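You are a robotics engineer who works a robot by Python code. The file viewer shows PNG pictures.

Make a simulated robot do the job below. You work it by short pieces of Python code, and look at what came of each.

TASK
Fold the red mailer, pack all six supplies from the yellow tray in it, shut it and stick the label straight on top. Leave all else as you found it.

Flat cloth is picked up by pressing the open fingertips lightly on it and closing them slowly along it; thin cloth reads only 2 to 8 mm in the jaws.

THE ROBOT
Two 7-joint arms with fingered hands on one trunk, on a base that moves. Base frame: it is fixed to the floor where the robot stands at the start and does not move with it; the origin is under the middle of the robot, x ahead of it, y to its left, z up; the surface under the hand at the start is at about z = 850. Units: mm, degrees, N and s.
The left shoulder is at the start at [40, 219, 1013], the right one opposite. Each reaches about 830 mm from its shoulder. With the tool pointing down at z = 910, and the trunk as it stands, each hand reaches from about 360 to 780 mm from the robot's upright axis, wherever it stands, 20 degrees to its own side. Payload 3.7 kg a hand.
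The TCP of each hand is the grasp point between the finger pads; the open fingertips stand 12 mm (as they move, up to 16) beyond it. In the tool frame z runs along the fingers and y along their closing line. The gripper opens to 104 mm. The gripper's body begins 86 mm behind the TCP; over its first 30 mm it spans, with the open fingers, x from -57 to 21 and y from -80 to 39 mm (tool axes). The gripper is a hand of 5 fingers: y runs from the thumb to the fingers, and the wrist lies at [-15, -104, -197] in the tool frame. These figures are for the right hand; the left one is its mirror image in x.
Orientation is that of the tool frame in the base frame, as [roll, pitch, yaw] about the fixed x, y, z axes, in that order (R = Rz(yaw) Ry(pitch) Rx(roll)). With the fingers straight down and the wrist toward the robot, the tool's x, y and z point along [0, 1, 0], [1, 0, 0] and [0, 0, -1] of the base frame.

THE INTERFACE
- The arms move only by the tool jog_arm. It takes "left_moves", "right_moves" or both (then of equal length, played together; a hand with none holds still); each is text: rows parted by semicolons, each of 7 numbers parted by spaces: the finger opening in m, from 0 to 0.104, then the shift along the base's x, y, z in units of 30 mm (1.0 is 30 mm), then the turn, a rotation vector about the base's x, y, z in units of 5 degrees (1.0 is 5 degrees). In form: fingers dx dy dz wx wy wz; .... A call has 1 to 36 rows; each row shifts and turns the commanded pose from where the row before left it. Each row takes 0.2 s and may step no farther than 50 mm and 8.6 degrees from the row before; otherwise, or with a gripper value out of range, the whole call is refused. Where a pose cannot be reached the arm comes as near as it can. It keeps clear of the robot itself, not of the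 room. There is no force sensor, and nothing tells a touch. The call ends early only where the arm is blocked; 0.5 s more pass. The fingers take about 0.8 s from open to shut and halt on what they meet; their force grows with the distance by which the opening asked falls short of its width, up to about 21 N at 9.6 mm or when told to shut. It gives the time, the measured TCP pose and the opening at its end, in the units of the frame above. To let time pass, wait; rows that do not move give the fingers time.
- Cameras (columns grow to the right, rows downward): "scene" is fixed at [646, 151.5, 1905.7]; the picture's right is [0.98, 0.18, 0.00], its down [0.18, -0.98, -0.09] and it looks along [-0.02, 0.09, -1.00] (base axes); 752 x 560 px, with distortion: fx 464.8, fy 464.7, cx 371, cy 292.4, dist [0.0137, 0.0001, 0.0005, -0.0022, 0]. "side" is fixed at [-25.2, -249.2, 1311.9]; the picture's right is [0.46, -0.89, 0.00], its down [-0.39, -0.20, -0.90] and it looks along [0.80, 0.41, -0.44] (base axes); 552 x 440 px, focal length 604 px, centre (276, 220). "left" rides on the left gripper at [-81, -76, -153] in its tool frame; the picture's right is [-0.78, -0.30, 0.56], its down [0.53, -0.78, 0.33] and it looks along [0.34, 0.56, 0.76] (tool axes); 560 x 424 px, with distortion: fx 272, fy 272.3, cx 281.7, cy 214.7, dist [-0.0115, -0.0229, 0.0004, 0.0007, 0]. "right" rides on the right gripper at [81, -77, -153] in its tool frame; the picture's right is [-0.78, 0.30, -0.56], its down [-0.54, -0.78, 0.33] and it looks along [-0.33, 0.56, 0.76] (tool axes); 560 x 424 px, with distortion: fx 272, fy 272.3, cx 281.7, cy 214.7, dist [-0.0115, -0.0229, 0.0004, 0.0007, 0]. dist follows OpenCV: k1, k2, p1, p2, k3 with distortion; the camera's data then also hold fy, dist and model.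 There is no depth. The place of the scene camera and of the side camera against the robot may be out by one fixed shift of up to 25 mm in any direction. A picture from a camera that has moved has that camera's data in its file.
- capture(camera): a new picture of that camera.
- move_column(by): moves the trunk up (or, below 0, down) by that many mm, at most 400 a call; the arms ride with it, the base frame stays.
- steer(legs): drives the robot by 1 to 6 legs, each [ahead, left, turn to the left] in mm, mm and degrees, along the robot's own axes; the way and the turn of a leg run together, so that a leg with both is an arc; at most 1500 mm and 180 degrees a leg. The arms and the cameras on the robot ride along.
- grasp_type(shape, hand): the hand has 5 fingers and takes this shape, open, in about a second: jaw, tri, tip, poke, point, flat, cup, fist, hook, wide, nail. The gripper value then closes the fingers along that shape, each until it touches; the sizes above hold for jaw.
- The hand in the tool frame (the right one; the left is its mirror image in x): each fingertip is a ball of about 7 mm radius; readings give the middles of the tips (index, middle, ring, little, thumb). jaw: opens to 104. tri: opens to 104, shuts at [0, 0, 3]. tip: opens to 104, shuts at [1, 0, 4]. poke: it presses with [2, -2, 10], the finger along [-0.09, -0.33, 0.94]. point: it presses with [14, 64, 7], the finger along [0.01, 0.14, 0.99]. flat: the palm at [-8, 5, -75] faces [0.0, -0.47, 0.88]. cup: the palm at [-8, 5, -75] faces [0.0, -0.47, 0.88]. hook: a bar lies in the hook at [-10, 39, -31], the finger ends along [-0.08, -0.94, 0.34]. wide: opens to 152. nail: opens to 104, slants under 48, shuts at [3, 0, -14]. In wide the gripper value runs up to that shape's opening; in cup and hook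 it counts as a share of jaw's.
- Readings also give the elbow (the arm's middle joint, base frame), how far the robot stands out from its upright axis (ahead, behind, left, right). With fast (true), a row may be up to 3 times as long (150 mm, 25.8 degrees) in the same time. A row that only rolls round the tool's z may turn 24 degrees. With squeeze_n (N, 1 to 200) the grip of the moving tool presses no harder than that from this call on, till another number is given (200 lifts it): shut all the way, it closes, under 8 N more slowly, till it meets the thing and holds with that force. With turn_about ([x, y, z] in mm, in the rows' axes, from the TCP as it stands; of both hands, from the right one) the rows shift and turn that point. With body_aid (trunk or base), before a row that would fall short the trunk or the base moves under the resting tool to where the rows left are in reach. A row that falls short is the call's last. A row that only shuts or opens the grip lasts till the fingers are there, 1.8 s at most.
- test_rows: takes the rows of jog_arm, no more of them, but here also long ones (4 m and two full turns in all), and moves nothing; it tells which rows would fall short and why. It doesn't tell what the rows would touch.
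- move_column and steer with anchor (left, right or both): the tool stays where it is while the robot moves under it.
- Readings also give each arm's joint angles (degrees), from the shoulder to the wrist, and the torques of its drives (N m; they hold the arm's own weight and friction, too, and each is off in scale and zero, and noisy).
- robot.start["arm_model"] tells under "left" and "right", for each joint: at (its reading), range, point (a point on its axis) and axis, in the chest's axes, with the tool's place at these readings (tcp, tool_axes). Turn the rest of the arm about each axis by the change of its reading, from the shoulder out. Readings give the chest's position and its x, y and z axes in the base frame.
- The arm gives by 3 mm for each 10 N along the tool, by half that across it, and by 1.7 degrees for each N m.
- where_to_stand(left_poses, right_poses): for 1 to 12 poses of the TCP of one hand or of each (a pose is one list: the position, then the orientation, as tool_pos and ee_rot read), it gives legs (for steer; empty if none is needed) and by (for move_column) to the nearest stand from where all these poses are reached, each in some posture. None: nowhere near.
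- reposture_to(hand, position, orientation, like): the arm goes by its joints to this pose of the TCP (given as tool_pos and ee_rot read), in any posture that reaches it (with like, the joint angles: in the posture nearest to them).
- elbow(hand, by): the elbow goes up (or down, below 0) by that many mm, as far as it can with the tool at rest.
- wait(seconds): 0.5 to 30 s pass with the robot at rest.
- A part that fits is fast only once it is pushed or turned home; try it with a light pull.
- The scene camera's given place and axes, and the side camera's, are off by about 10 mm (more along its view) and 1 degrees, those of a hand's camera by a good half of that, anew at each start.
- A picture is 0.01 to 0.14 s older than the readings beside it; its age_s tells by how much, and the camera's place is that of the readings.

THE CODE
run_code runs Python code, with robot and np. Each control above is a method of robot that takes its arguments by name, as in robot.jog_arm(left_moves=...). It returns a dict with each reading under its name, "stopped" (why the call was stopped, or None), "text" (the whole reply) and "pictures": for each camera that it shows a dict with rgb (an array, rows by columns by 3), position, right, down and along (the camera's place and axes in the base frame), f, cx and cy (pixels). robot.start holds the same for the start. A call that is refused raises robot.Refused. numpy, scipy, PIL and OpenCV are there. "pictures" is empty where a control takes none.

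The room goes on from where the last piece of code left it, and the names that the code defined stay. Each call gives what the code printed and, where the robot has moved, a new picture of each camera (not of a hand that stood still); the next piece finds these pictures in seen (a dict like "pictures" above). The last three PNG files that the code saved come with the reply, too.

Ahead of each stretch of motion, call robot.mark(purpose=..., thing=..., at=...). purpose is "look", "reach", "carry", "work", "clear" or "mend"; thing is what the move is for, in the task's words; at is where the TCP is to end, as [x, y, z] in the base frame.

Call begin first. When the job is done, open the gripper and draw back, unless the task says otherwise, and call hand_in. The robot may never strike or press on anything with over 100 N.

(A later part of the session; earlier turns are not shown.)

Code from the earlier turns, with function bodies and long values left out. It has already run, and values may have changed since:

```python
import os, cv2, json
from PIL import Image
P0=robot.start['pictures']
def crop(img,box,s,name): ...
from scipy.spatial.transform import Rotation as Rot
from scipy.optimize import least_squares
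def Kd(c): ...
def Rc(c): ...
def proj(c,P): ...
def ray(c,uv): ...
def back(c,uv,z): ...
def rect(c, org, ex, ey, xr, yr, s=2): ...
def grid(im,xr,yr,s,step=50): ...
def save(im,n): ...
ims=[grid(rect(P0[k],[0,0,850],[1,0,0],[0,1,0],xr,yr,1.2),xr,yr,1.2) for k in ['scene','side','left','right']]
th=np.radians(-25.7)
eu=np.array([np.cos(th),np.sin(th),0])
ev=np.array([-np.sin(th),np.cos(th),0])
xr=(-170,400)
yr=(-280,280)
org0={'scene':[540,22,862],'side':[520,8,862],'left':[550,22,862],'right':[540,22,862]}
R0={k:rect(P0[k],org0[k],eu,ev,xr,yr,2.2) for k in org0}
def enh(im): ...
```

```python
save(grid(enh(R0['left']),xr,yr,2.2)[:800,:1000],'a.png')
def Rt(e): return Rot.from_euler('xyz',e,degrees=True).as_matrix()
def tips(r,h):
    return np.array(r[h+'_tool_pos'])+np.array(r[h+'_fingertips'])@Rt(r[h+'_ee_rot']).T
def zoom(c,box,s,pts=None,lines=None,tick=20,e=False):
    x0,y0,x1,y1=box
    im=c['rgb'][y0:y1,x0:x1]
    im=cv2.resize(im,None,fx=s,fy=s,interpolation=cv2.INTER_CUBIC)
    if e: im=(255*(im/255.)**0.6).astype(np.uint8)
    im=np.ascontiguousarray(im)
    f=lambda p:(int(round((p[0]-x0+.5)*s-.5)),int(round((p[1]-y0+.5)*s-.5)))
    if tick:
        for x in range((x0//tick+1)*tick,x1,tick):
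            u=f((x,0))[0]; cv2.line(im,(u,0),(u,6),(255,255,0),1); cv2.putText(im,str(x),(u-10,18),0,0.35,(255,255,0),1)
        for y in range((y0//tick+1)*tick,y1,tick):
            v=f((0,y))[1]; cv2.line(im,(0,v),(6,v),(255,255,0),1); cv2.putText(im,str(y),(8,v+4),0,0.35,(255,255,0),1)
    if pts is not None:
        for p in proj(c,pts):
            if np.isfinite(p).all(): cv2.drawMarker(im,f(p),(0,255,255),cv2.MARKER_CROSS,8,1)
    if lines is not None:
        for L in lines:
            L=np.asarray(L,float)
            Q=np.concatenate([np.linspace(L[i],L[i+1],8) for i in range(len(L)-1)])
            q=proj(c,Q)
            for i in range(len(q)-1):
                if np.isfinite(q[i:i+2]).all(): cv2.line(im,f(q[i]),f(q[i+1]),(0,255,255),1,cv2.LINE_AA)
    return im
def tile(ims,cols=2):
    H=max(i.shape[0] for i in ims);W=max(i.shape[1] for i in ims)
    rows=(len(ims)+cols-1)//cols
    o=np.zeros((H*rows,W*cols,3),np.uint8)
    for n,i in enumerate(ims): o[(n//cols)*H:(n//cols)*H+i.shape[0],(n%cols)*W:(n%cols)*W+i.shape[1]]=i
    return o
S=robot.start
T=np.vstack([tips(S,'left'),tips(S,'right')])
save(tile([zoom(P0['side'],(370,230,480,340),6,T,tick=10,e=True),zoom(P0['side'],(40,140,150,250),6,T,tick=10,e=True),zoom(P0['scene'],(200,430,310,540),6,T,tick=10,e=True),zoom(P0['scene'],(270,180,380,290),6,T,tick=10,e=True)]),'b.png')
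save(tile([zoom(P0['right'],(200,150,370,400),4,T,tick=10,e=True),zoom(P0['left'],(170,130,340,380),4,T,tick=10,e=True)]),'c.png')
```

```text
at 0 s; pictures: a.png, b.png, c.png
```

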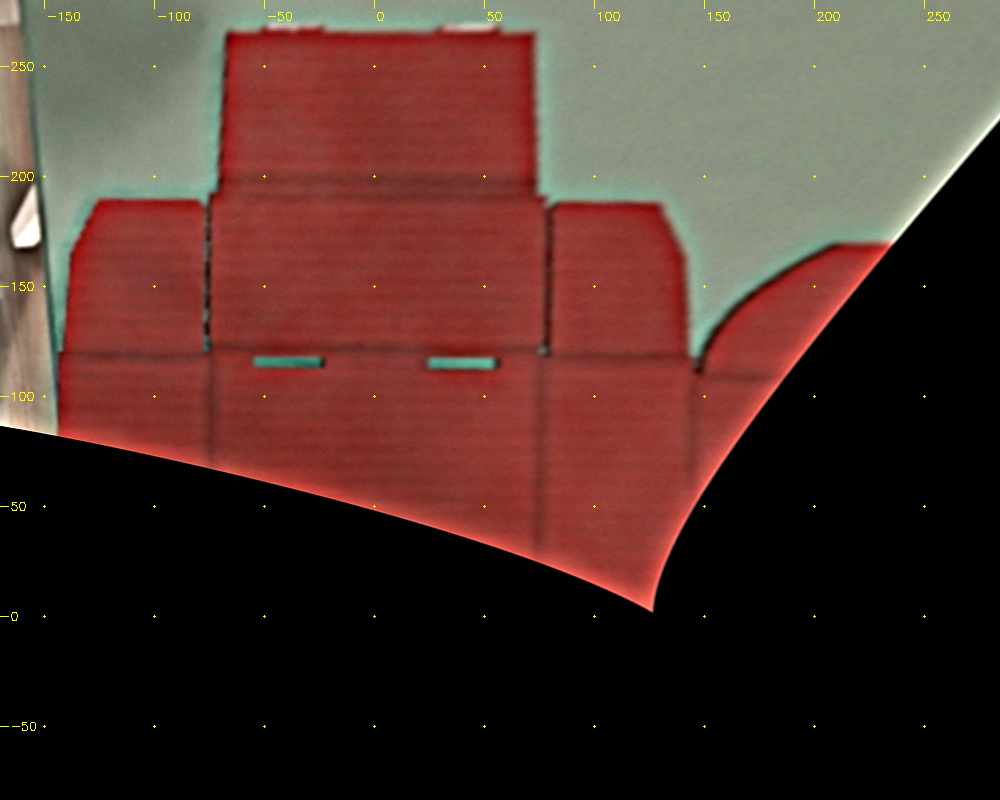

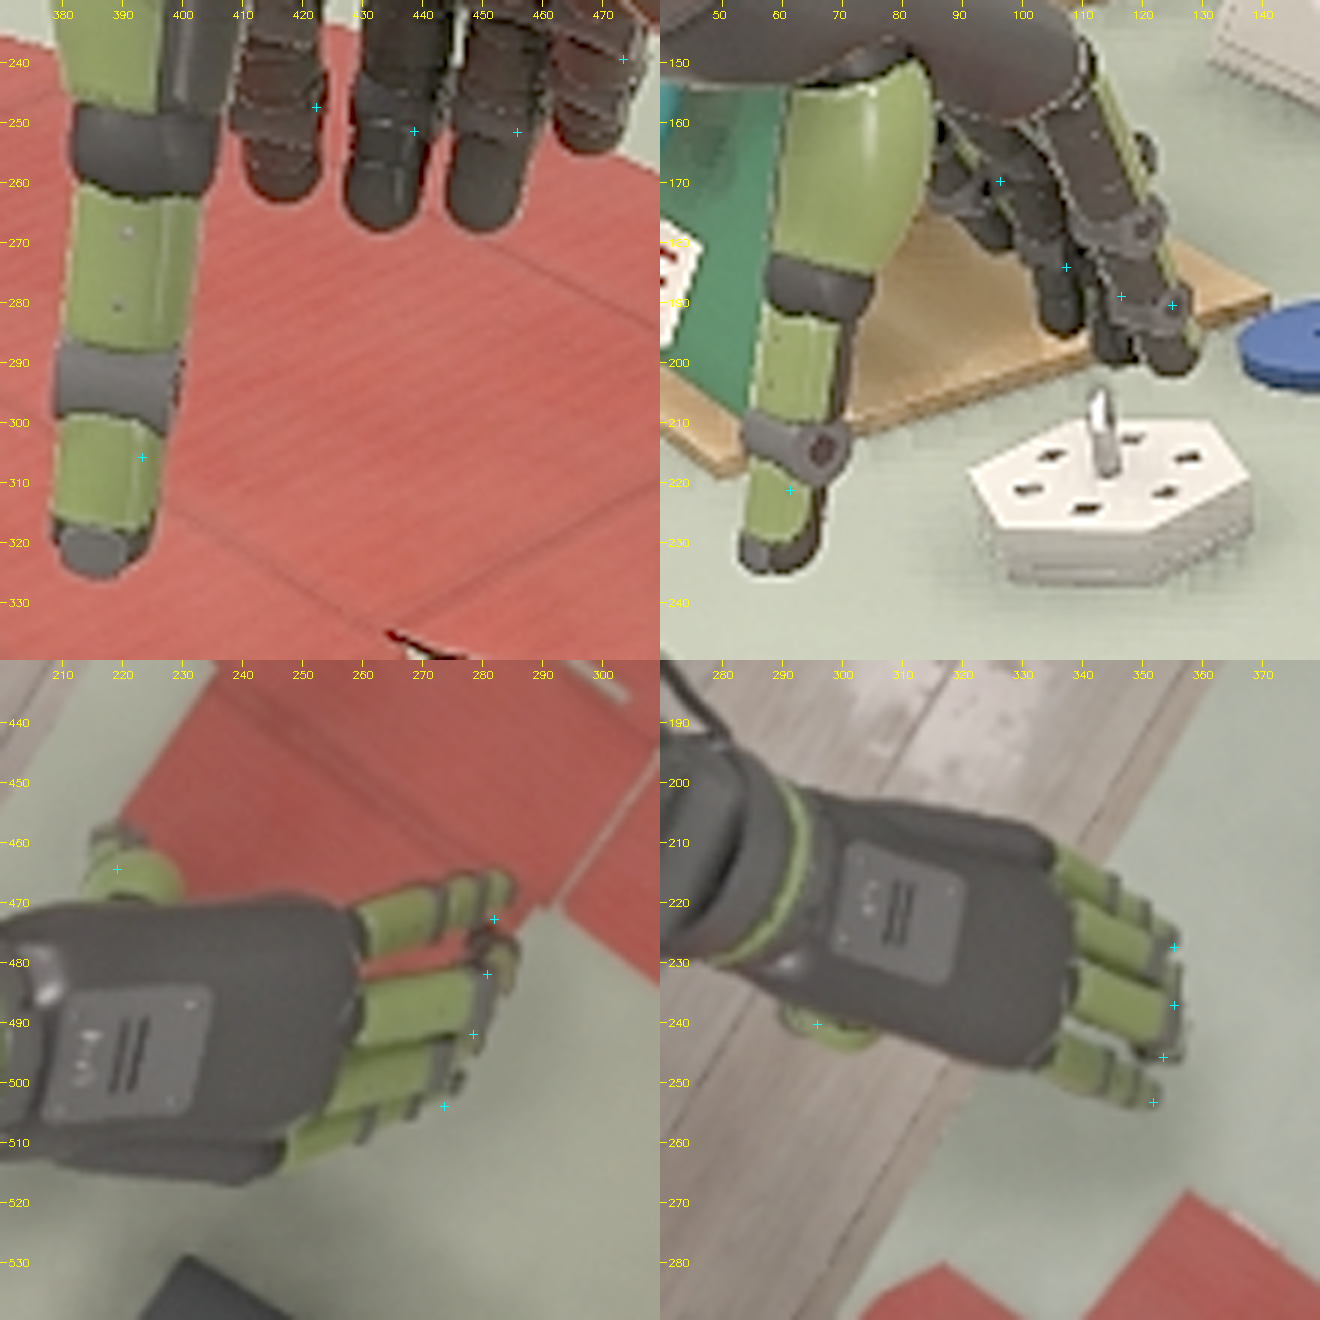

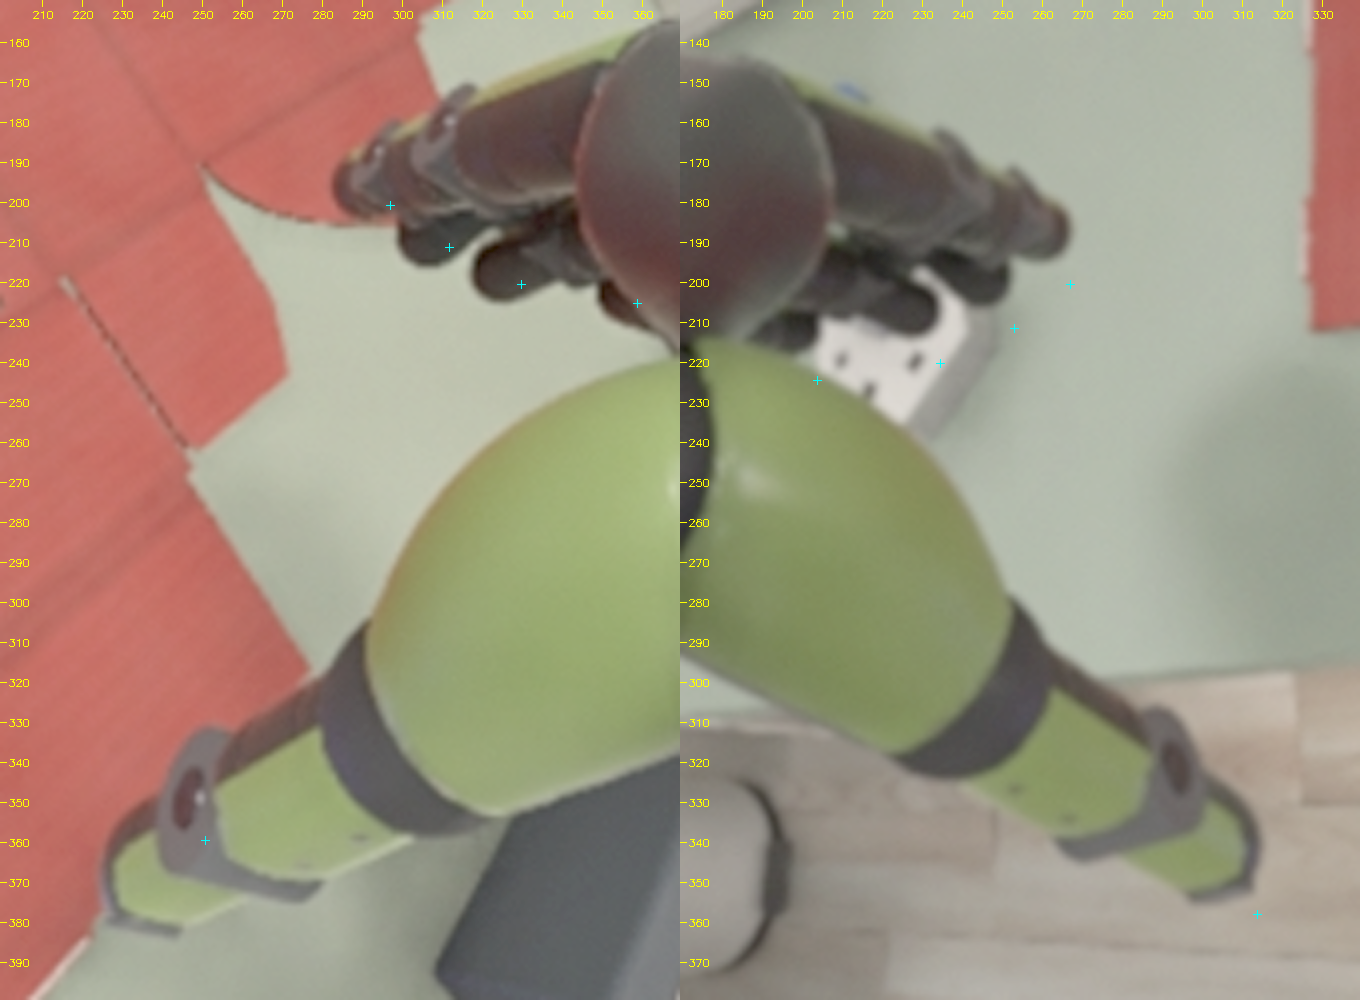

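```python
F={'scene':dict(sF_L=(280,364),sB_L=(454,363),sF_R=(282,848),sB_R=(457,846),iF_L=(213,34),iB_L=(518,33),eF_L=(86,203),eB_L=(644,200),eF_R=(92,1011),eB_R=(652,1007),d_L=(945,238),d_R=(950,965),l_L=(1008,369),l_R=(1011,832)),
'side':dict(sF_L=(278,381),sB_L=(448,381),sF_R=(276,850),sB_R=(446,851),iF_L=(215,57),iB_L=(516,57),eF_L=(92,220),eB_L=(638,222),eB_R=(632,1013),d_L=(933,261),d_R=(925,975),iB_R=(509,1175)),
'right':dict(sB_L=(452,355),sF_R=(273,846),sB_R=(449,846),eB_L=(651,188),eF_R=(77,1009),eB_R=(640,1009),d_L=(954,232),iF_R=(207,1177),iB_R=(512,1179),l_L=(1013,369),l_R=(1005,836)),
'left':dict(sF_L=(289,362),sB_L=(463,363),iF_L=(226,32),iB_L=(536,33),eF_L=(98,199),eB_L=(661,204))}
OBS0=[]
for k in F:
    for n,(cc,rr) in F[k].items():
        p=np.array(org0[k])+(xr[0]+cc/2.2)*eu+(yr[1]-rr/2.2)*ev
        OBS0.append((k,n,proj(P0[k],p)))
TL,TR=tips(S,'left'),tips(S,'right')
TOBS=[('side',TR[4],(386.5,318)),('side',TR[0],(416.5,256.8)),('side',TR[1],(433.5,262)),('side',TR[2],(450,262.3)),('side',TR[3],(467.5,249.5)),('side',TL[4],(59.5,229.3)),('side',TL[0],(124,197.3)),('side',TL[2],(106.5,191)),
('right',TR[0],(290,196.5)),('right',TR[1],(306.5,208.5)),('right',TR[2],(325,217)),('right',TR[4],(237.5,369)),
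('left',TL[0],(259.5,187)),('left',TL[1],(244.5,198)),('left',TL[2],(226.5,205.5)),('left',TL[4],(302,342)),
('scene',TR[0],(282,468.5)),('scene',TR[1],(282.5,478)),('scene',TR[4],(219,461)),('scene',TL[0],(350,251))]
def corr(c,d):
    # d: shift in camera axes (mm), rotvec in camera axes (deg)
    c=dict(c); R=Rc(c)
    c['position']=c['position']+R.T@np.asarray(d[:3])
    R2=Rot.from_rotvec(np.radians(d[3:6])).as_matrix().T@R
    c['right'],c['down'],c['along']=R2
    return c
names=['scene','side','left','right']
def model_pts(q):
    su,sv,iu,iv,eu_,ev_,du,dv,lu,lv=q
    M={}
    for s,sg in (('L',1),('R',-1)):
        M['sF_'+s]=(-su,sg*sv);M['sB_'+s]=(su,sg*sv);M['iF_'+s]=(-iu,sg*iv);M['iB_'+s]=(iu,sg*iv)
        M['eF_'+s]=(-eu_,sg*ev_);M['eB_'+s]=(eu_,sg*ev_);M['d_'+s]=(du,sg*dv);M['l_'+s]=(lu,sg*lv)
    return M
def res(x):
    cams={k:corr(P0[k],x[6*i:6*i+6]) for i,k in enumerate(names)}
    cx,cy,cz,a=x[24:28]; M=model_pts(x[28:])
    u=np.array([np.cos(np.radians(a)),np.sin(np.radians(a)),0]);v=np.array([-u[1],u[0],0])
    r=[]
    for k,n,uv in OBS0: r+=list((proj(cams[k],np.array([cx,cy,cz])+M[n][0]*u+M[n][1]*v)-uv)/0.5)
    for k,p,uv in TOBS: r+=list((proj(cams[k],p)-uv)/(1.5 if k!='side' else 1.0))
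    for i,k in enumerate(names):
        r+=list(x[6*i:6*i+3]/(15 if i<2 else 5))+list(x[6*i+3:6*i+6]/(1 if i<2 else .6))
    return np.array(r)
x0=np.r_[np.zeros(24),540,22,862,-25.7,40,110,69,260,127,183,262,165,290,105]
sol=least_squares(res,x0)
np.set_printoptions(precision=2,suppress=True,linewidth=160)
print(sol.x[:24].reshape(4,6),sol.x[24:28],sol.x[28:]);print(np.sqrt(np.mean(sol.fun**2)))
cov=np.linalg.inv(sol.jac.T@sol.jac);print(np.sqrt(np.diag(cov))[24:])
print(sol.fun[2*len(OBS0):2*len(OBS0)+2*len(TOBS)].reshape(-1,2).T)
CAL={k:sol.x[6*i:6*i+6].copy() for i,k in enumerate(names)}
```

```text
[[ -6.22   1.11 -14.27  -0.21   0.77   0.28]
 [  8.22 -10.77  -2.95  -0.05  -0.32  -0.13]
 [  4.48   8.    -1.54  -0.59   0.58  -0.43]
 [  4.01   1.49  11.73  -0.2    0.41  -0.51]] [545.42  20.29 850.18 -25.69] [ 40.52 112.44  71.13 266.15 130.44 187.94 270.01 169.53 298.79 107.5 ]
0.5939909139352455
[0.74 0.45 0.98 0.11 0.23 0.35 0.32 0.69 0.42 0.49 1.04 0.63 1.19 0.6 ]
[[-0.07  0.6  -0.26  0.32  0.22 -0.13 -0.62 -0.72  0.59  0.05  0.31  0.08 -0.21  0.52  0.2  -0.03 -0.55 -1.58 -0.03 -0.91]
 [-0.61  0.8  -0.41 -0.34  0.64 -0.61  0.   -0.2   0.51 -0.    0.96 -1.32  0.63  0.55  1.36 -1.5  -0.24 -0.62 -0.3   0.41]]
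at 0 s; pictures: none, as the robot has not moved
```

```python
def cc(k,pics=None):
    pics=seen if pics is None else pics
    return corr(pics[k],CAL[k])
C0={k:cc(k,P0) for k in names}
B0=np.array([545.4,20.3,851.0]); A0=-25.69
def axes(a):
    u=np.array([np.cos(np.radians(a)),np.sin(np.radians(a)),0]);return u,np.array([-u[1],u[0],0])
eu,ev=axes(A0)
xr=(-180,400);yr=(-290,290)
ia=rect(C0['scene'],B0,eu,ev,xr,yr,2.5);ib=rect(C0['right'],B0,eu,ev,xr,yr,2.5)
save(grid(enh(ia),xr,yr,2.5,25),'a.png')
xr2=(-500,700);yr2=(-800,1000)
save(grid(rect(C0['scene'],B0,eu,ev,xr2,yr2,0.8),xr2,yr2,0.8,100),'b.png')
save(zoom(P0['right'],(290,300,460,424),7,tick=0),'c.png')
```

```text
at 0 s; pictures: a.png, b.png, c.png
```

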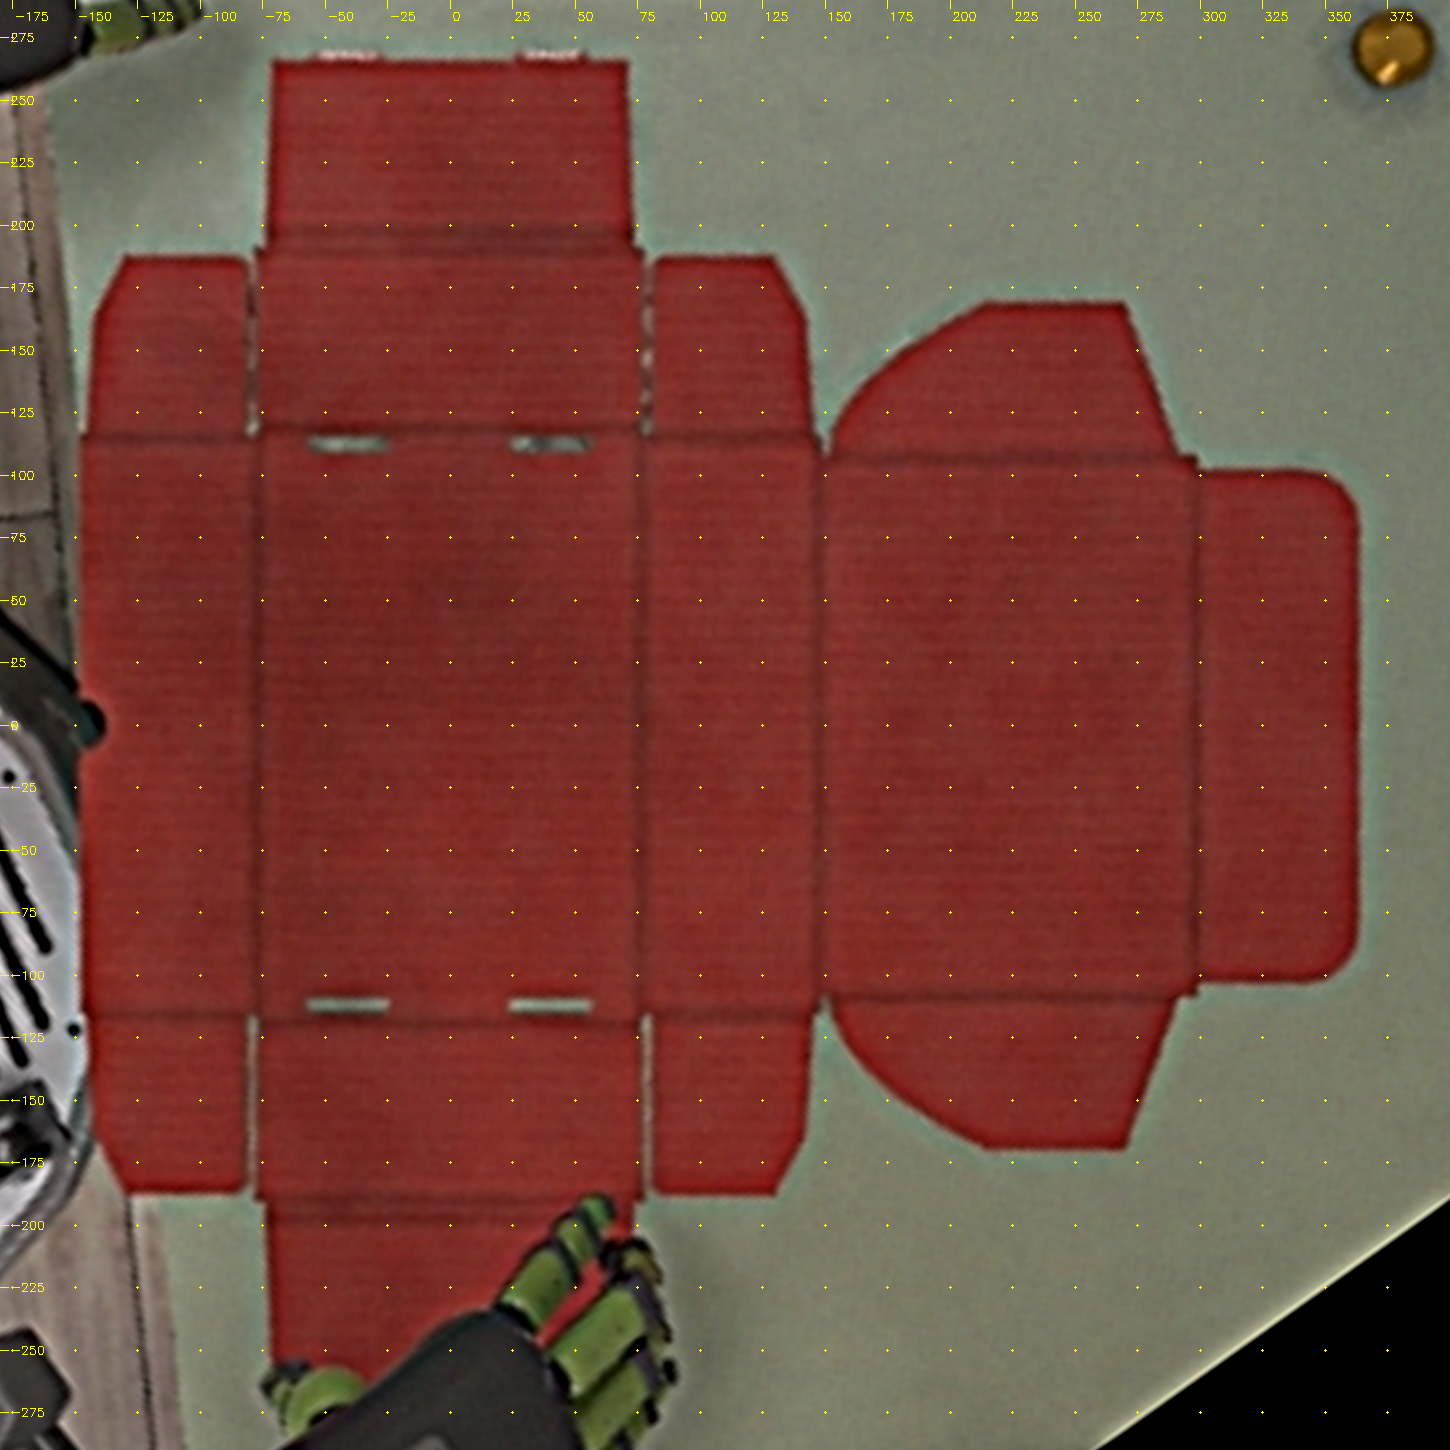

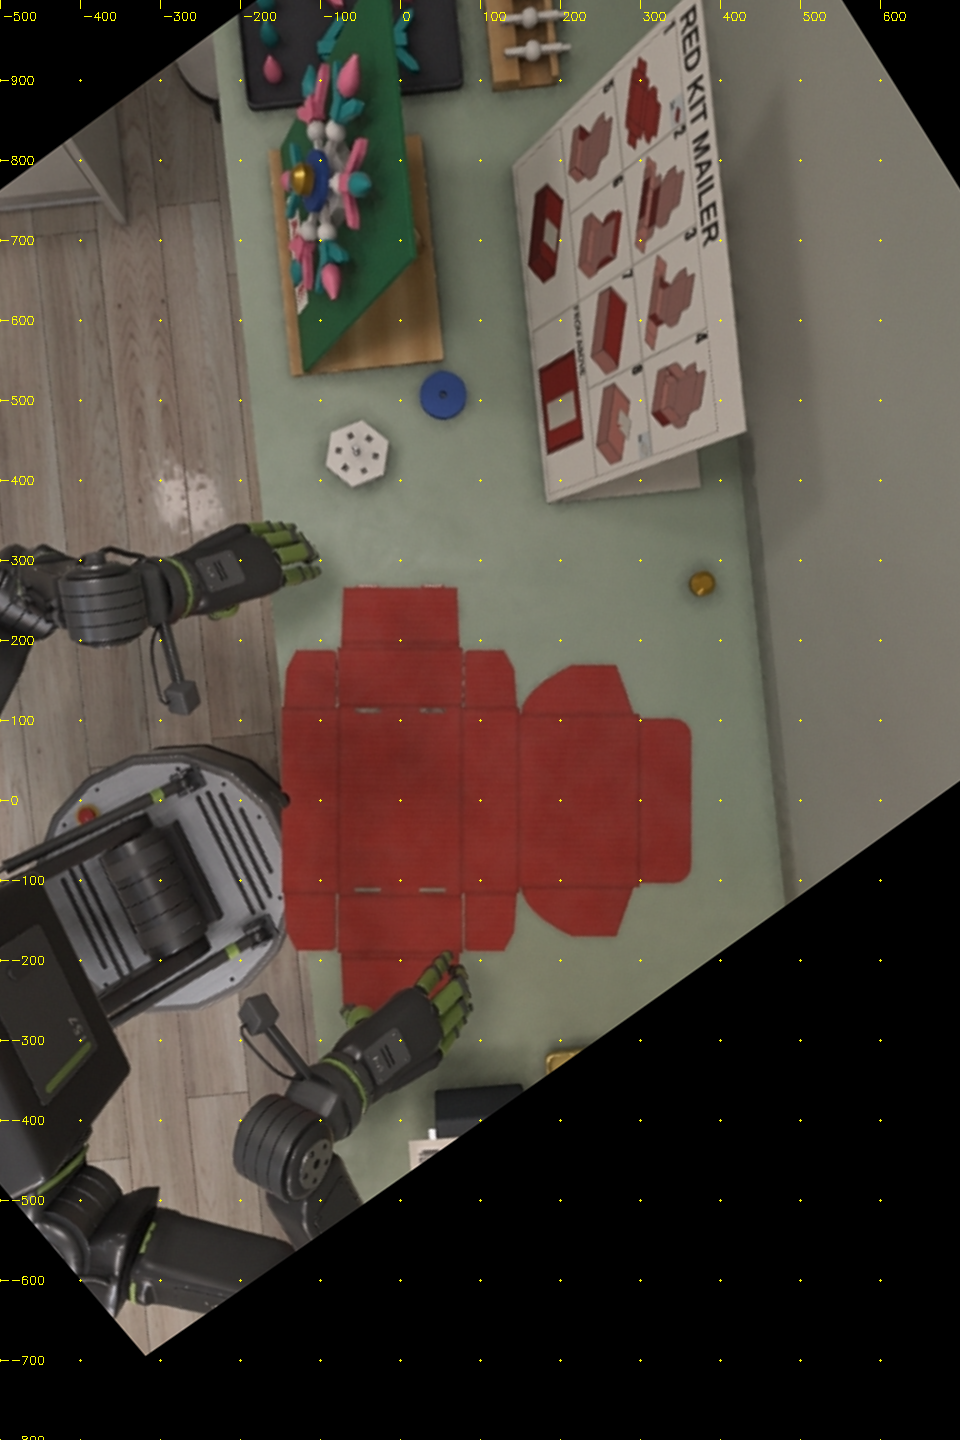

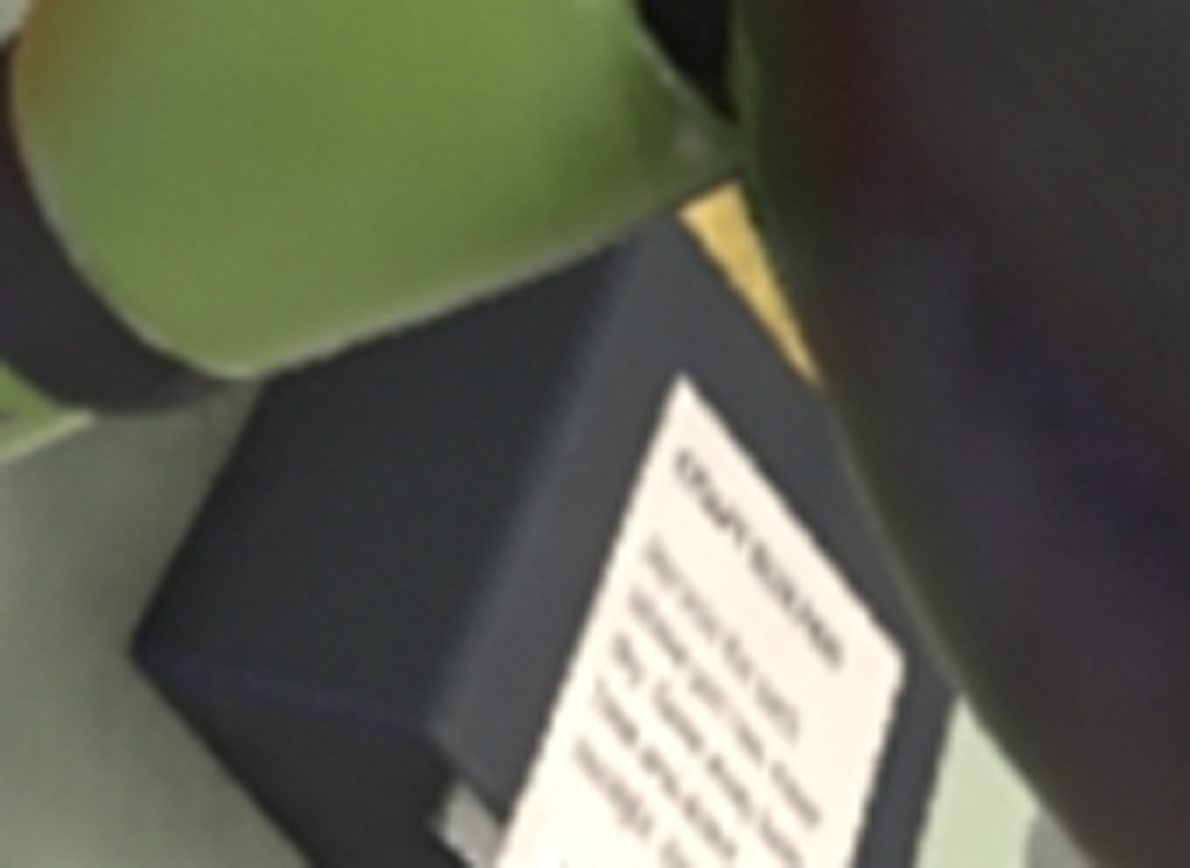

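```python
def warp(img,q,W,H):
    M=cv2.getPerspectiveTransform(np.float32([[0,0],[W,0],[W,H],[0,H]]),np.float32(q))
    return cv2.warpPerspective(img,M,(W,H),flags=cv2.INTER_CUBIC|cv2.WARP_INVERSE_MAP)
def avg(k,n=6):
    ps=[robot.capture(camera=k)['pictures'][k] for i in range(n)]
    c=dict(ps[-1]); c['rgb']=np.mean([p['rgb'] for p in ps],0).round().astype(np.uint8); return c
sc=avg('scene');sd=avg('side');rr=avg('right');ll=avg('left')
q1=[(460+1166/5-.5,110+64/5-.5),(460+625/5-.5,110+1085/5-.5),(460+70/5-.5,110+927/5-.5),(460+496/5-.5,110+162/5-.5)]
q2=[(125+307/6-.5,20+40/6-.5),(125+1085/6-.5,20+192/6-.5),(125+728/6-.5,20+1098/6-.5),(125+37/6-.5,20+775/6-.5)]
save(np.vstack([warp(sc['rgb'],q1,1000,720),warp(sd['rgb'],q2,1000,720)]),'a.png')
save(tile([zoom(rr,(215,325,285,395),10,tick=10,e=True),zoom(ll,(255,295,325,365),10,tick=10,e=True),zoom(rr,(275,160,345,230),10,tick=10,e=True),zoom(ll,(205,150,275,220),10,tick=10,e=True)]),'b.png')
print(robot.capture(camera='side')['text'])
```

```text
taken
at 0 s; pictures: a.png, b.png
```

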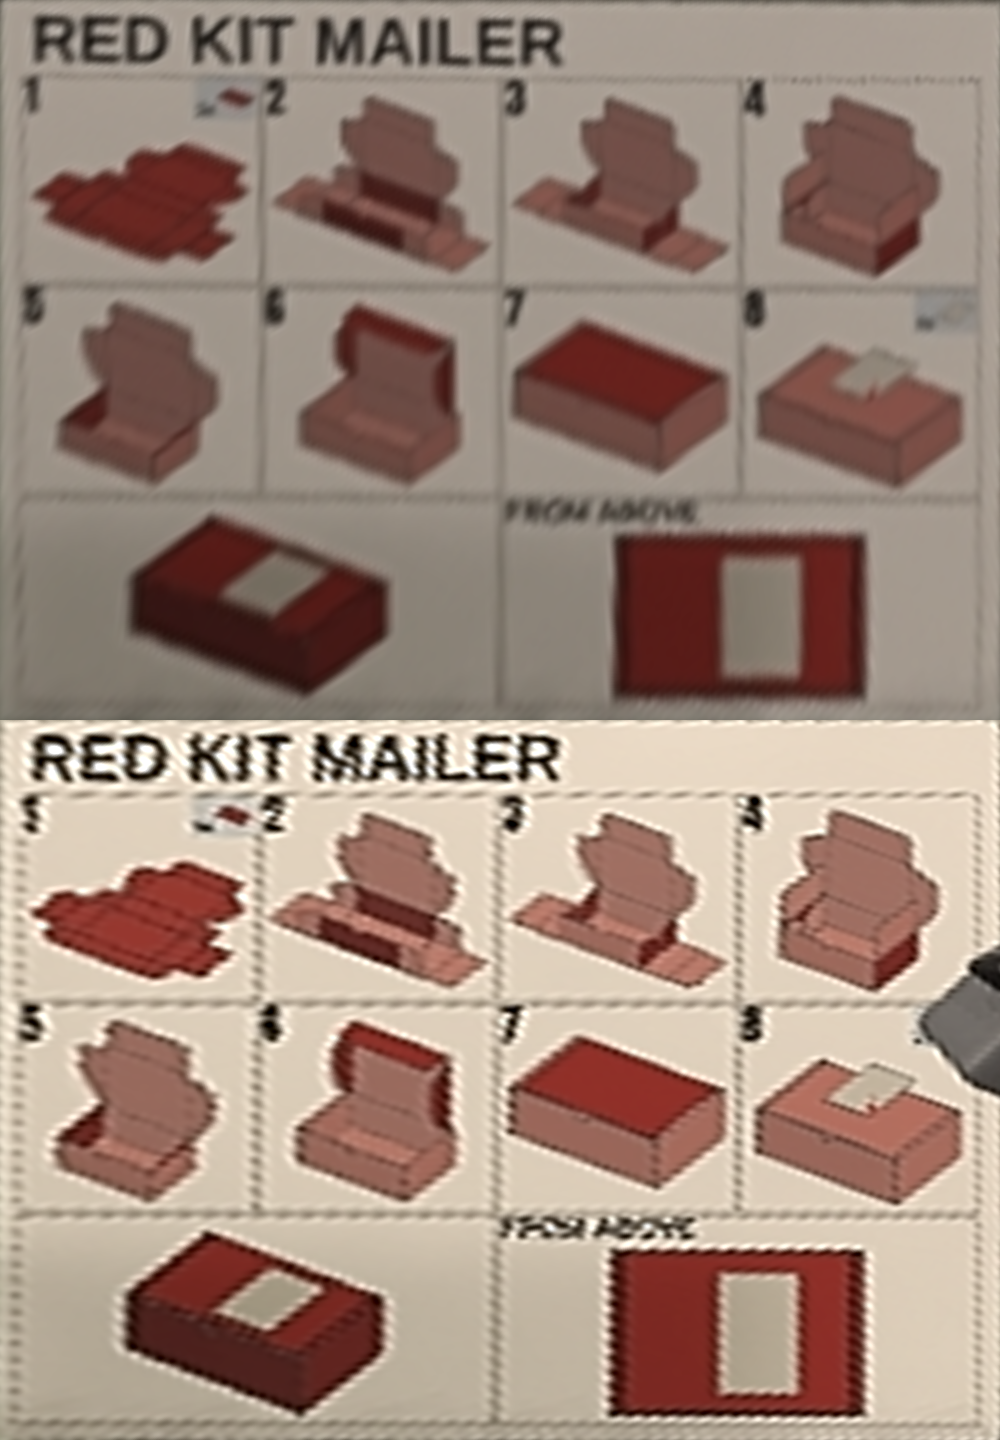

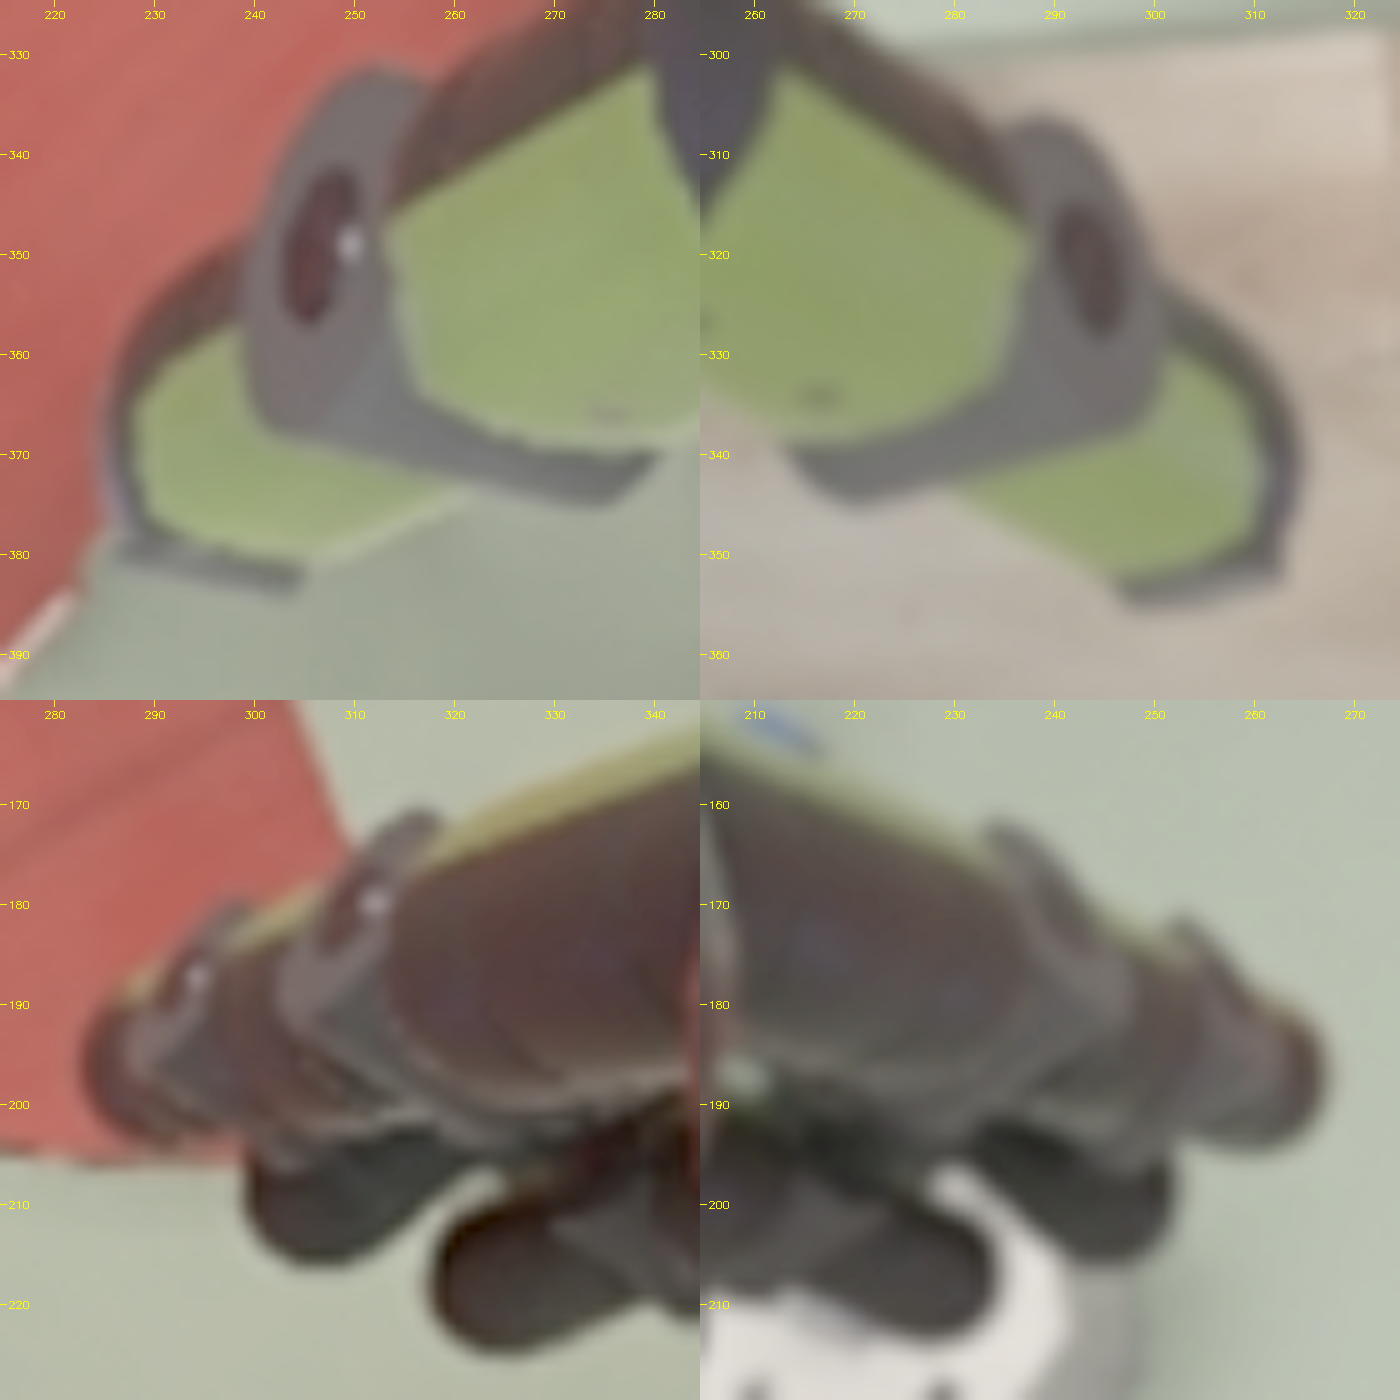

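```python
AM=robot.start['arm_model']
def toolcam(h):
    c=cc(h,P0); R=Rt(S[h+'_ee_rot']); p=np.array(S[h+'_tool_pos'])
    d=dict(c); d['position']=R.T@(c['position']-p)
    for k in('right','down','along'): d[k]=R.T@c[k]
    return d
TC={h:toolcam(h) for h in('left','right')}
print(TC['right']['position'],TC['left']['position'])
def onx(uv,x):
    c=TC['right'];D=ray(c,uv)[0];return c['position']+D*(x-c['position'][0])/D[0]
for n,uv,x in [('idx DIP',(292.5,188.5),14),('idx PIP',(310,180.5),17),('idx MCP',(362,180),20),('th IP',(246.5,349),9),('th MCP',(298,335),8),('nail a',(226.5,380),4.5),('nail b',(244.5,383.5),-4.5),('thbase',(370,285),10)]:
    print(n,onx(uv,x))
# side view of left hand: intersect with tool planes
def onx_side(uv,x,h='left'):
    c=C0['side'];R=Rt(S[h+'_ee_rot']);p=np.array(S[h+'_tool_pos'])
    o=R.T@(c['position']-p);D=R.T@ray(c,uv)[0];return o+D*(x-o[0])/D[0]
for n,uv,x in [('DIP',(125.5,191),-14),('PIP',(120,177.5),-17),('MCP',(104,152),-20),('thIP',(66.7,214.5),-9),('thMCP',(66,187),-3),('thbase',(73,153),-3),('nail',(55.5,234.5),0),('nail top',(55,229.5),0)]:
    print('L',n,onx_side(uv,x))
def rotm(a,t):
    return Rot.from_rotvec(np.asarray(a)*t).as_matrix()
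for h in AM:
    m=AM[h]; m['A']=np.array(m['axis'],float); m['A']/=np.linalg.norm(m['A'],axis=1,keepdims=True); m['P']=np.array(m['point'],float)
    U,_,Vt=np.linalg.svd(np.array(m['tool_axes']).T); m['R0']=U@Vt; m['q0']=np.array(m['at']); m['lo']=np.array(m['range'])[:,0]; m['hi']=np.array(m['range'])[:,1]
def rod(a,t):
    K=np.array([[0,-a[2],a[1]],[a[2],0,-a[0]],[-a[1],a[0],0]]);return np.eye(3)+np.sin(t)*K+(1-np.cos(t))*K@K
def fk(h,q):
    m=AM[h];R=np.eye(3);t=np.zeros(3);pts=[];ax=[]
    for i in range(7):
        pts.append(R@m['P'][i]+t);ax.append(R@m['A'][i])
        Ri=rod(m['A'][i],np.radians(q[i]-m['q0'][i]));t=t+R@(m['P'][i]-Ri@m['P'][i]);R=R@Ri
    return R@np.array(m['tcp'])+t,R@m['R0'],np.array(pts),np.array(ax)
def ik(h,p,R,q,iters=60,bias=0.15):
    # p,R in chest frame
    m=AM[h];q=np.array(q,float);mid=(m['lo']+m['hi'])/2;half=(m['hi']-m['lo'])/2
    for it in range(iters):
        pp,RR,pts,ax=fk(h,q)
        e=np.r_[(p-pp)/200,Rot.from_matrix(R@RR.T).as_rotvec()]
        J=np.vstack([np.cross(ax,pp-pts).T/200,ax.T])
        z=(q-mid)/half; g=-bias*z**7
        W=np.diag(np.where(np.abs(z)>0.995,0.02,1.0))
        Ji=W@J.T@np.linalg.inv(J@W@J.T+1e-3*np.eye(6))
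        dq=Ji@e+(np.eye(7)-Ji@J)@g*(1 if it<iters-8 else 0)
        n=np.abs(dq).max()
        if n>0.3:dq*=0.3/n
        q=np.clip(q+np.degrees(dq),m['lo'],m['hi'])
        if n<3e-4:break
    pp,RR,pts,ax=fk(h,q)
    return q,np.linalg.norm(p-pp),np.degrees(Rot.from_matrix(R@RR.T).magnitude()),pts
for h in AM:
    p,R,pts,ax=fk(h,AM[h]['at']);print(h,np.linalg.norm(pts[3]-pts[1]),np.linalg.norm(pts[5]-pts[3]),R.T@(pts[5]-p),R.T@(pts[6]-p),R.T@ax[6])
```

```text
[  74.36  -70.03 -145.69] [ -81.38  -83.76 -149.06]
idx DIP [ 14.    51.89 -12.28]
idx PIP [ 17.    41.7  -38.44]
idx MCP [ 20.    11.29 -85.73]
th IP [  9.  -52.8 -18.4]
th MCP [  8.   -45.47 -53.86]
nail a [  4.5  -67.14  -0.36]
nail b [ -4.5 -65.7  -2.9]
thbase [ 10.   -29.97 -87.74]
L DIP [-14.    54.76  -9.67]
L PIP [-17.    43.95 -34.52]
L MCP [-20.    17.15 -80.37]
L thIP [ -9.   -50.71 -16.39]
L thMCP [ -3.   -39.23 -48.7 ]
L thbase [ -3.   -19.25 -87.71]
L nail [  0.   -65.84   7.36]
L nail top [  0.   -65.22   0.52]
left 317.7998269351323 293.51955641830745 [  14.9  -104.43 -197.19] [  14.97  -71.31 -153.33] [-0.  -0.6 -0.8]
right 317.88321755009343 293.4867969773087 [ -15.   -104.51 -197.27] [ -15.02  -71.42 -153.39] [0.  0.6 0.8]
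at 0 s; pictures: none, as the robot has not moved
```

```python
U_,V_,W_=np.eye(3)
def nrm(a): a=np.asarray(a,float);return a/np.linalg.norm(a)
def ori(yaw,tilt=0,roll=0):
    # box frame; yaw: direction of tool y (0=+u, 90=+v); tilt>0: tool z leans toward +y side (thumb lower); roll about the horizontal y direction
    d=np.array([np.cos(np.radians(yaw)),np.sin(np.radians(yaw)),0]);t=np.radians(tilt)
    z=-W_*np.cos(t)+d*np.sin(t); y=d*np.cos(t)+W_*np.sin(t)
    R=np.c_[np.cross(y,z),y,z]
    return rod(d,np.radians(roll))@R
def oriv(z,y):
    z=nrm(z);y=np.asarray(y,float);y=nrm(y-z*(y@z));return np.c_[np.cross(y,z),y,z]
def interp(poses,dp=25,da=8):
    out=[poses[0]]
    for (p0,R0_),(p1,R1) in zip(poses[:-1],poses[1:]):
        rv=Rot.from_matrix(R1@R0_.T).as_rotvec()
        n=int(max(1,np.ceil(np.linalg.norm(np.array(p1)-p0)/dp),np.ceil(np.degrees(np.linalg.norm(rv))/da)))
        for i in range(1,n+1): out.append((np.array(p0)+(np.array(p1)-p0)*i/n,Rot.from_rotvec(rv*i/n).as_matrix()@R0_))
    return out
def track(h,keys,chest,q):
    res_=[]
    for a,b in zip(keys[:-1],keys[1:]):
        worst=0
        for p,R in interp([a[1:],b[1:]],40,12)[1:]:
            q,ep,ea,pts=ik(h,p-chest,R,q);worst=max(worst,ep,ea)
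        res_.append((b[0],q.round(),round(worst,1),(pts[3]+chest).round(),(pts[5]+chest).round()))
    return res_
def at_tip(tip,R,off): return np.array(tip,float)-R@np.array(off,float)
for ru,up in [(-490,100),(-490,200),(-450,200)]:
    chest=np.array([ru,0,163+up])
    st=('s',chest+np.array([471,-138,3]),ori(0))
    R3=ori(-115,-75);R3b=ori(-115,-20)
    keys=[st,('K1',np.array([-125,-95,10]),ori(0,35)),('K2',np.array([-20,-95,45]),ori(0,10)),('up',np.array([0,-180,150]),ori(-30,0)),('K3b',at_tip([180,-155,8],R3b,[5,29,-10]),R3b),('K3',at_tip([190,-110,10],R3,[6,59,3]),R3),
      ('K4',at_tip([60,-90,50],oriv([0,1,-.3],[1,0,0]),[6,59,3]),oriv([0,1,-.3],[1,0,0])),('ear',np.array([80,-170,30]),ori(0)),('K6',np.array([0,-250,15]),ori(90,15)),('K7',np.array([0,-115,35]),ori(90))]
    for q in (AM['right']['at'],[97.8,36.2,-59,108.5,71,-108,63]):
        print(ru,up)
        for r in track('right',keys,chest,np.array(q)): print('  ',*r)
```

```text
-490 100
   K1 [ 103.    0. -147.  144. -163.  115.  -21.] 27.1 [-138. -211.  317.] [-323. -107.  113.]
   K2 [  99.   36. -109.  125. -140.   78.  -80.] 0.0 [-187. -391.  300.] [-157. -110.  221.]
   up [ 118.   39. -108.  113. -106.   89.  -78.] 0.0 [-221. -405.  379.] [ -98. -141.  347.]
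   K3b [ 88.  -2. -97.  21. -96.  96. -43.] 37.7 [-135. -191.  253.] [ 143. -100.  236.]
   K3 [ 80.  27. -77.  54. -76.  63. -45.] 18.5 [-165. -348.  217.] [ 107. -238.  220.]
   K4 [  72.   60. -101.  107. -111.   -9.  -97.] 0.0 [-287. -485.  205.] [-104. -288.   87.]
   ear [  92.   42.  -99.   98. -124.   64. -113.] 0.0 [-201. -416.  268.] [ -25. -185.  227.]
   K6 [  39.   38.  -18.   66.  -82.   99. -172.] 91.3 [-277. -412.   81.] [  14. -436.  115.]
   K7 [  60.   40.  -53.   86.  -85.   79. -172.] 82.8 [-226. -411.  148.] [  18. -259.  211.]
-490 100
   K1 [ 18.  34. -69. 144. -39. -93.  65.] 25.1 [-359. -382.    6.] [-323. -110.  111.]
   K2 [  28.    6.  -28.  125.   -3. -106.   28.] 0.0 [-285. -245.   -6.] [-157. -110.  221.]
   up [  48.  -23.    3.  113.  -50. -115.   -0.] 23.7 [-220.  -97.   84.] [ -96. -149.  346.]
   K3b [  77.  -14.   15.   21.  -30. -105.  121.] 40.2 [-146. -146.  216.] [143. -98. 234.]
   K3 [ 60.   5.  -7.  54.  42. -93. 125.] 19.0 [-169. -247.  121.] [ 107. -238.  220.]
   K4 [ 15.  37. -20. 107.  83. -39.  39.] 0.0 [-364. -404.   20.] [-103. -288.   87.]
   ear [ 69.  40. -68.  98.  45. -78.  54.] 0.0 [-210. -408.  179.] [ -24. -185.  227.]
   K6 [ 53.  50. -45.  75. 114. -84. -75.] 0.0 [-272. -455.  147.] [  15. -402.  178.]
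   K7 [ 69.  39. -64.  88. 100. -76. -47.] 0.0 [-207. -404.  180.] [  15. -220.  232.]
-490 200
   K1 [  87.   -3. -147.  129. -164.  115.  -18.] 40.2 [-137. -190.  329.] [-324.  -69.  138.]
   K2 [  87.   33. -117.  119. -156.   74.  -73.] 13.3 [-177. -377.  341.] [-157. -110.  221.]
   up [ 103.   40. -109.  115. -121.   87.  -71.] 0.0 [-200. -407.  415.] [ -98. -141.  347.]
   K3b [ 79.  -0. -98.  23. -99.  87. -40.] 47.7 [-141. -198.  302.] [ 130. -103.  238.]
   K3 [ 70.  23. -75.  46. -78.  57. -55.] 28.4 [-169. -327.  266.] [ 107. -238.  220.]
   K4 [   9.   27.  -16.   93.  -88.   40. -167.] 0.0 [-389. -357.   84.] [-103. -288.   87.]
   ear [  80.   39. -101.   93. -136.   56. -108.] 0.0 [-198. -405.  315.] [ -25. -185.  227.]
   K6 [  97.   39. -147.   66. -164.  -60. -126.] 40.2 [-200. -413.  379.] [  23. -392.  189.]
   K7 [ 110.   20. -147.   83. -164.  -35. -108.] 80.9 [-163. -318.  452.] [  18. -188.  261.]
-490 200
   K1 [  5.  35. -67. 128. -51. -75.  78.] 0.0 [-419. -387.   95.] [-324. -110.  112.]
   K2 [ 24.  21. -42. 119.  -1. -88.  46.] 0.0 [-317. -321.   94.] [-157. -110.  221.]
   up [ 92.  41. -96. 115.  54. -94. 104.] 0.0 [-201. -415.  373.] [ -98. -141.  347.]
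   K3b [ 77.  -0. -87.  23.  70. -89. 139.] 47.4 [-142. -198.  295.] [ 129. -103.  238.]
   K3 [ 64.  21. -57.  46.  86. -63. 126.] 28.0 [-175. -315.  239.] [ 107. -238.  220.]
   K4 [ 12.  34. -26.  93. 101. -31.  11.] 0.0 [-377. -392.  107.] [-103. -288.   87.]
   ear [ 51.  35. -60.  93.  32. -72.  50.] 0.0 [-235. -388.  204.] [ -24. -185.  227.]
   K6 [ 44.  44. -42.  66. 109. -81. -87.] 0.0 [-276. -431.  203.] [  15. -402.  178.]
   K7 [ 56.  35. -60.  83.  92. -71. -55.] 0.0 [-224. -390.  221.] [  15. -220.  232.]
-450 200
   K1 [  83.   -8. -147.  133. -164.  115.  -14.] 67.9 [-103. -166.  309.] [-326.  -68.  144.]
   K2 [  88.   32. -120.  126. -158.   80.  -67.] 17.1 [-135. -375.  345.] [-157. -110.  221.]
   up [ 105.   41. -111.  124. -121.   89.  -65.] 0.0 [-168. -416.  422.] [ -98. -141.  347.]
   K3b [ 79.  -1. -97.  22. -99.  89. -40.] 17.0 [-102. -193.  299.] [167. -95. 233.]
   K3 [ 68.  32. -76.  64. -82.  53. -44.] 0.0 [-151. -371.  261.] [ 107. -238.  220.]
   K4 [  52.   57.  -96.  101. -115.  -18. -105.] 0.0 [-263. -475.  247.] [-104. -288.   87.]
   ear [  77.   44.  -98.  103. -141.   62. -104.] 0.0 [-176. -424.  305.] [ -25. -185.  227.]
   K6 [ 102.   45. -147.   78. -164.  -54. -128.] 68.3 [-182. -437.  397.] [  30. -386.  201.]
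   K7 [ 114.   23. -147.   95. -164.  -28. -110.] 87.4 [-134. -333.  467.] [  18. -184.  265.]
-450 200
   K1 [ -6.  34. -63. 131. -59. -73.  76.] 22.3 [-430. -383.   91.] [-324. -110.  112.]
   K2 [ 12.  14. -35. 126.  -9. -90.  36.] 0.0 [-331. -286.   63.] [-157. -110.  221.]
   up [  26.  -23.   -3.  124.  -44. -110.    6.] 0.0 [-265.  -95.  111.] [ -98. -141.  347.]
   K3b [ 66. -12.  -2.  22. -16. -98. 126.] 17.1 [-119. -155.  258.] [167. -95. 233.]
   K3 [ 45.  11. -15.  64.  50. -84. 126.] 0.0 [-177. -274.  156.] [ 107. -238.  220.]
   K4 [  2.  30. -16. 101.  92. -37.  15.] 0.0 [-384. -374.   87.] [-103. -288.   87.]
   ear [ 43.  37. -52. 103.  27. -78.  50.] 0.0 [-222. -396.  179.] [ -24. -185.  227.]
   K6 [ 36.  50. -38.  78. 110. -78. -83.] 0.0 [-273. -454.  199.] [  15. -402.  178.]
   K7 [ 51.  40. -59.  94.  89. -70. -49.] 0.0 [-207. -411.  213.] [  15. -220.  232.]
at 0 s; pictures: none, as the robot has not moved
```

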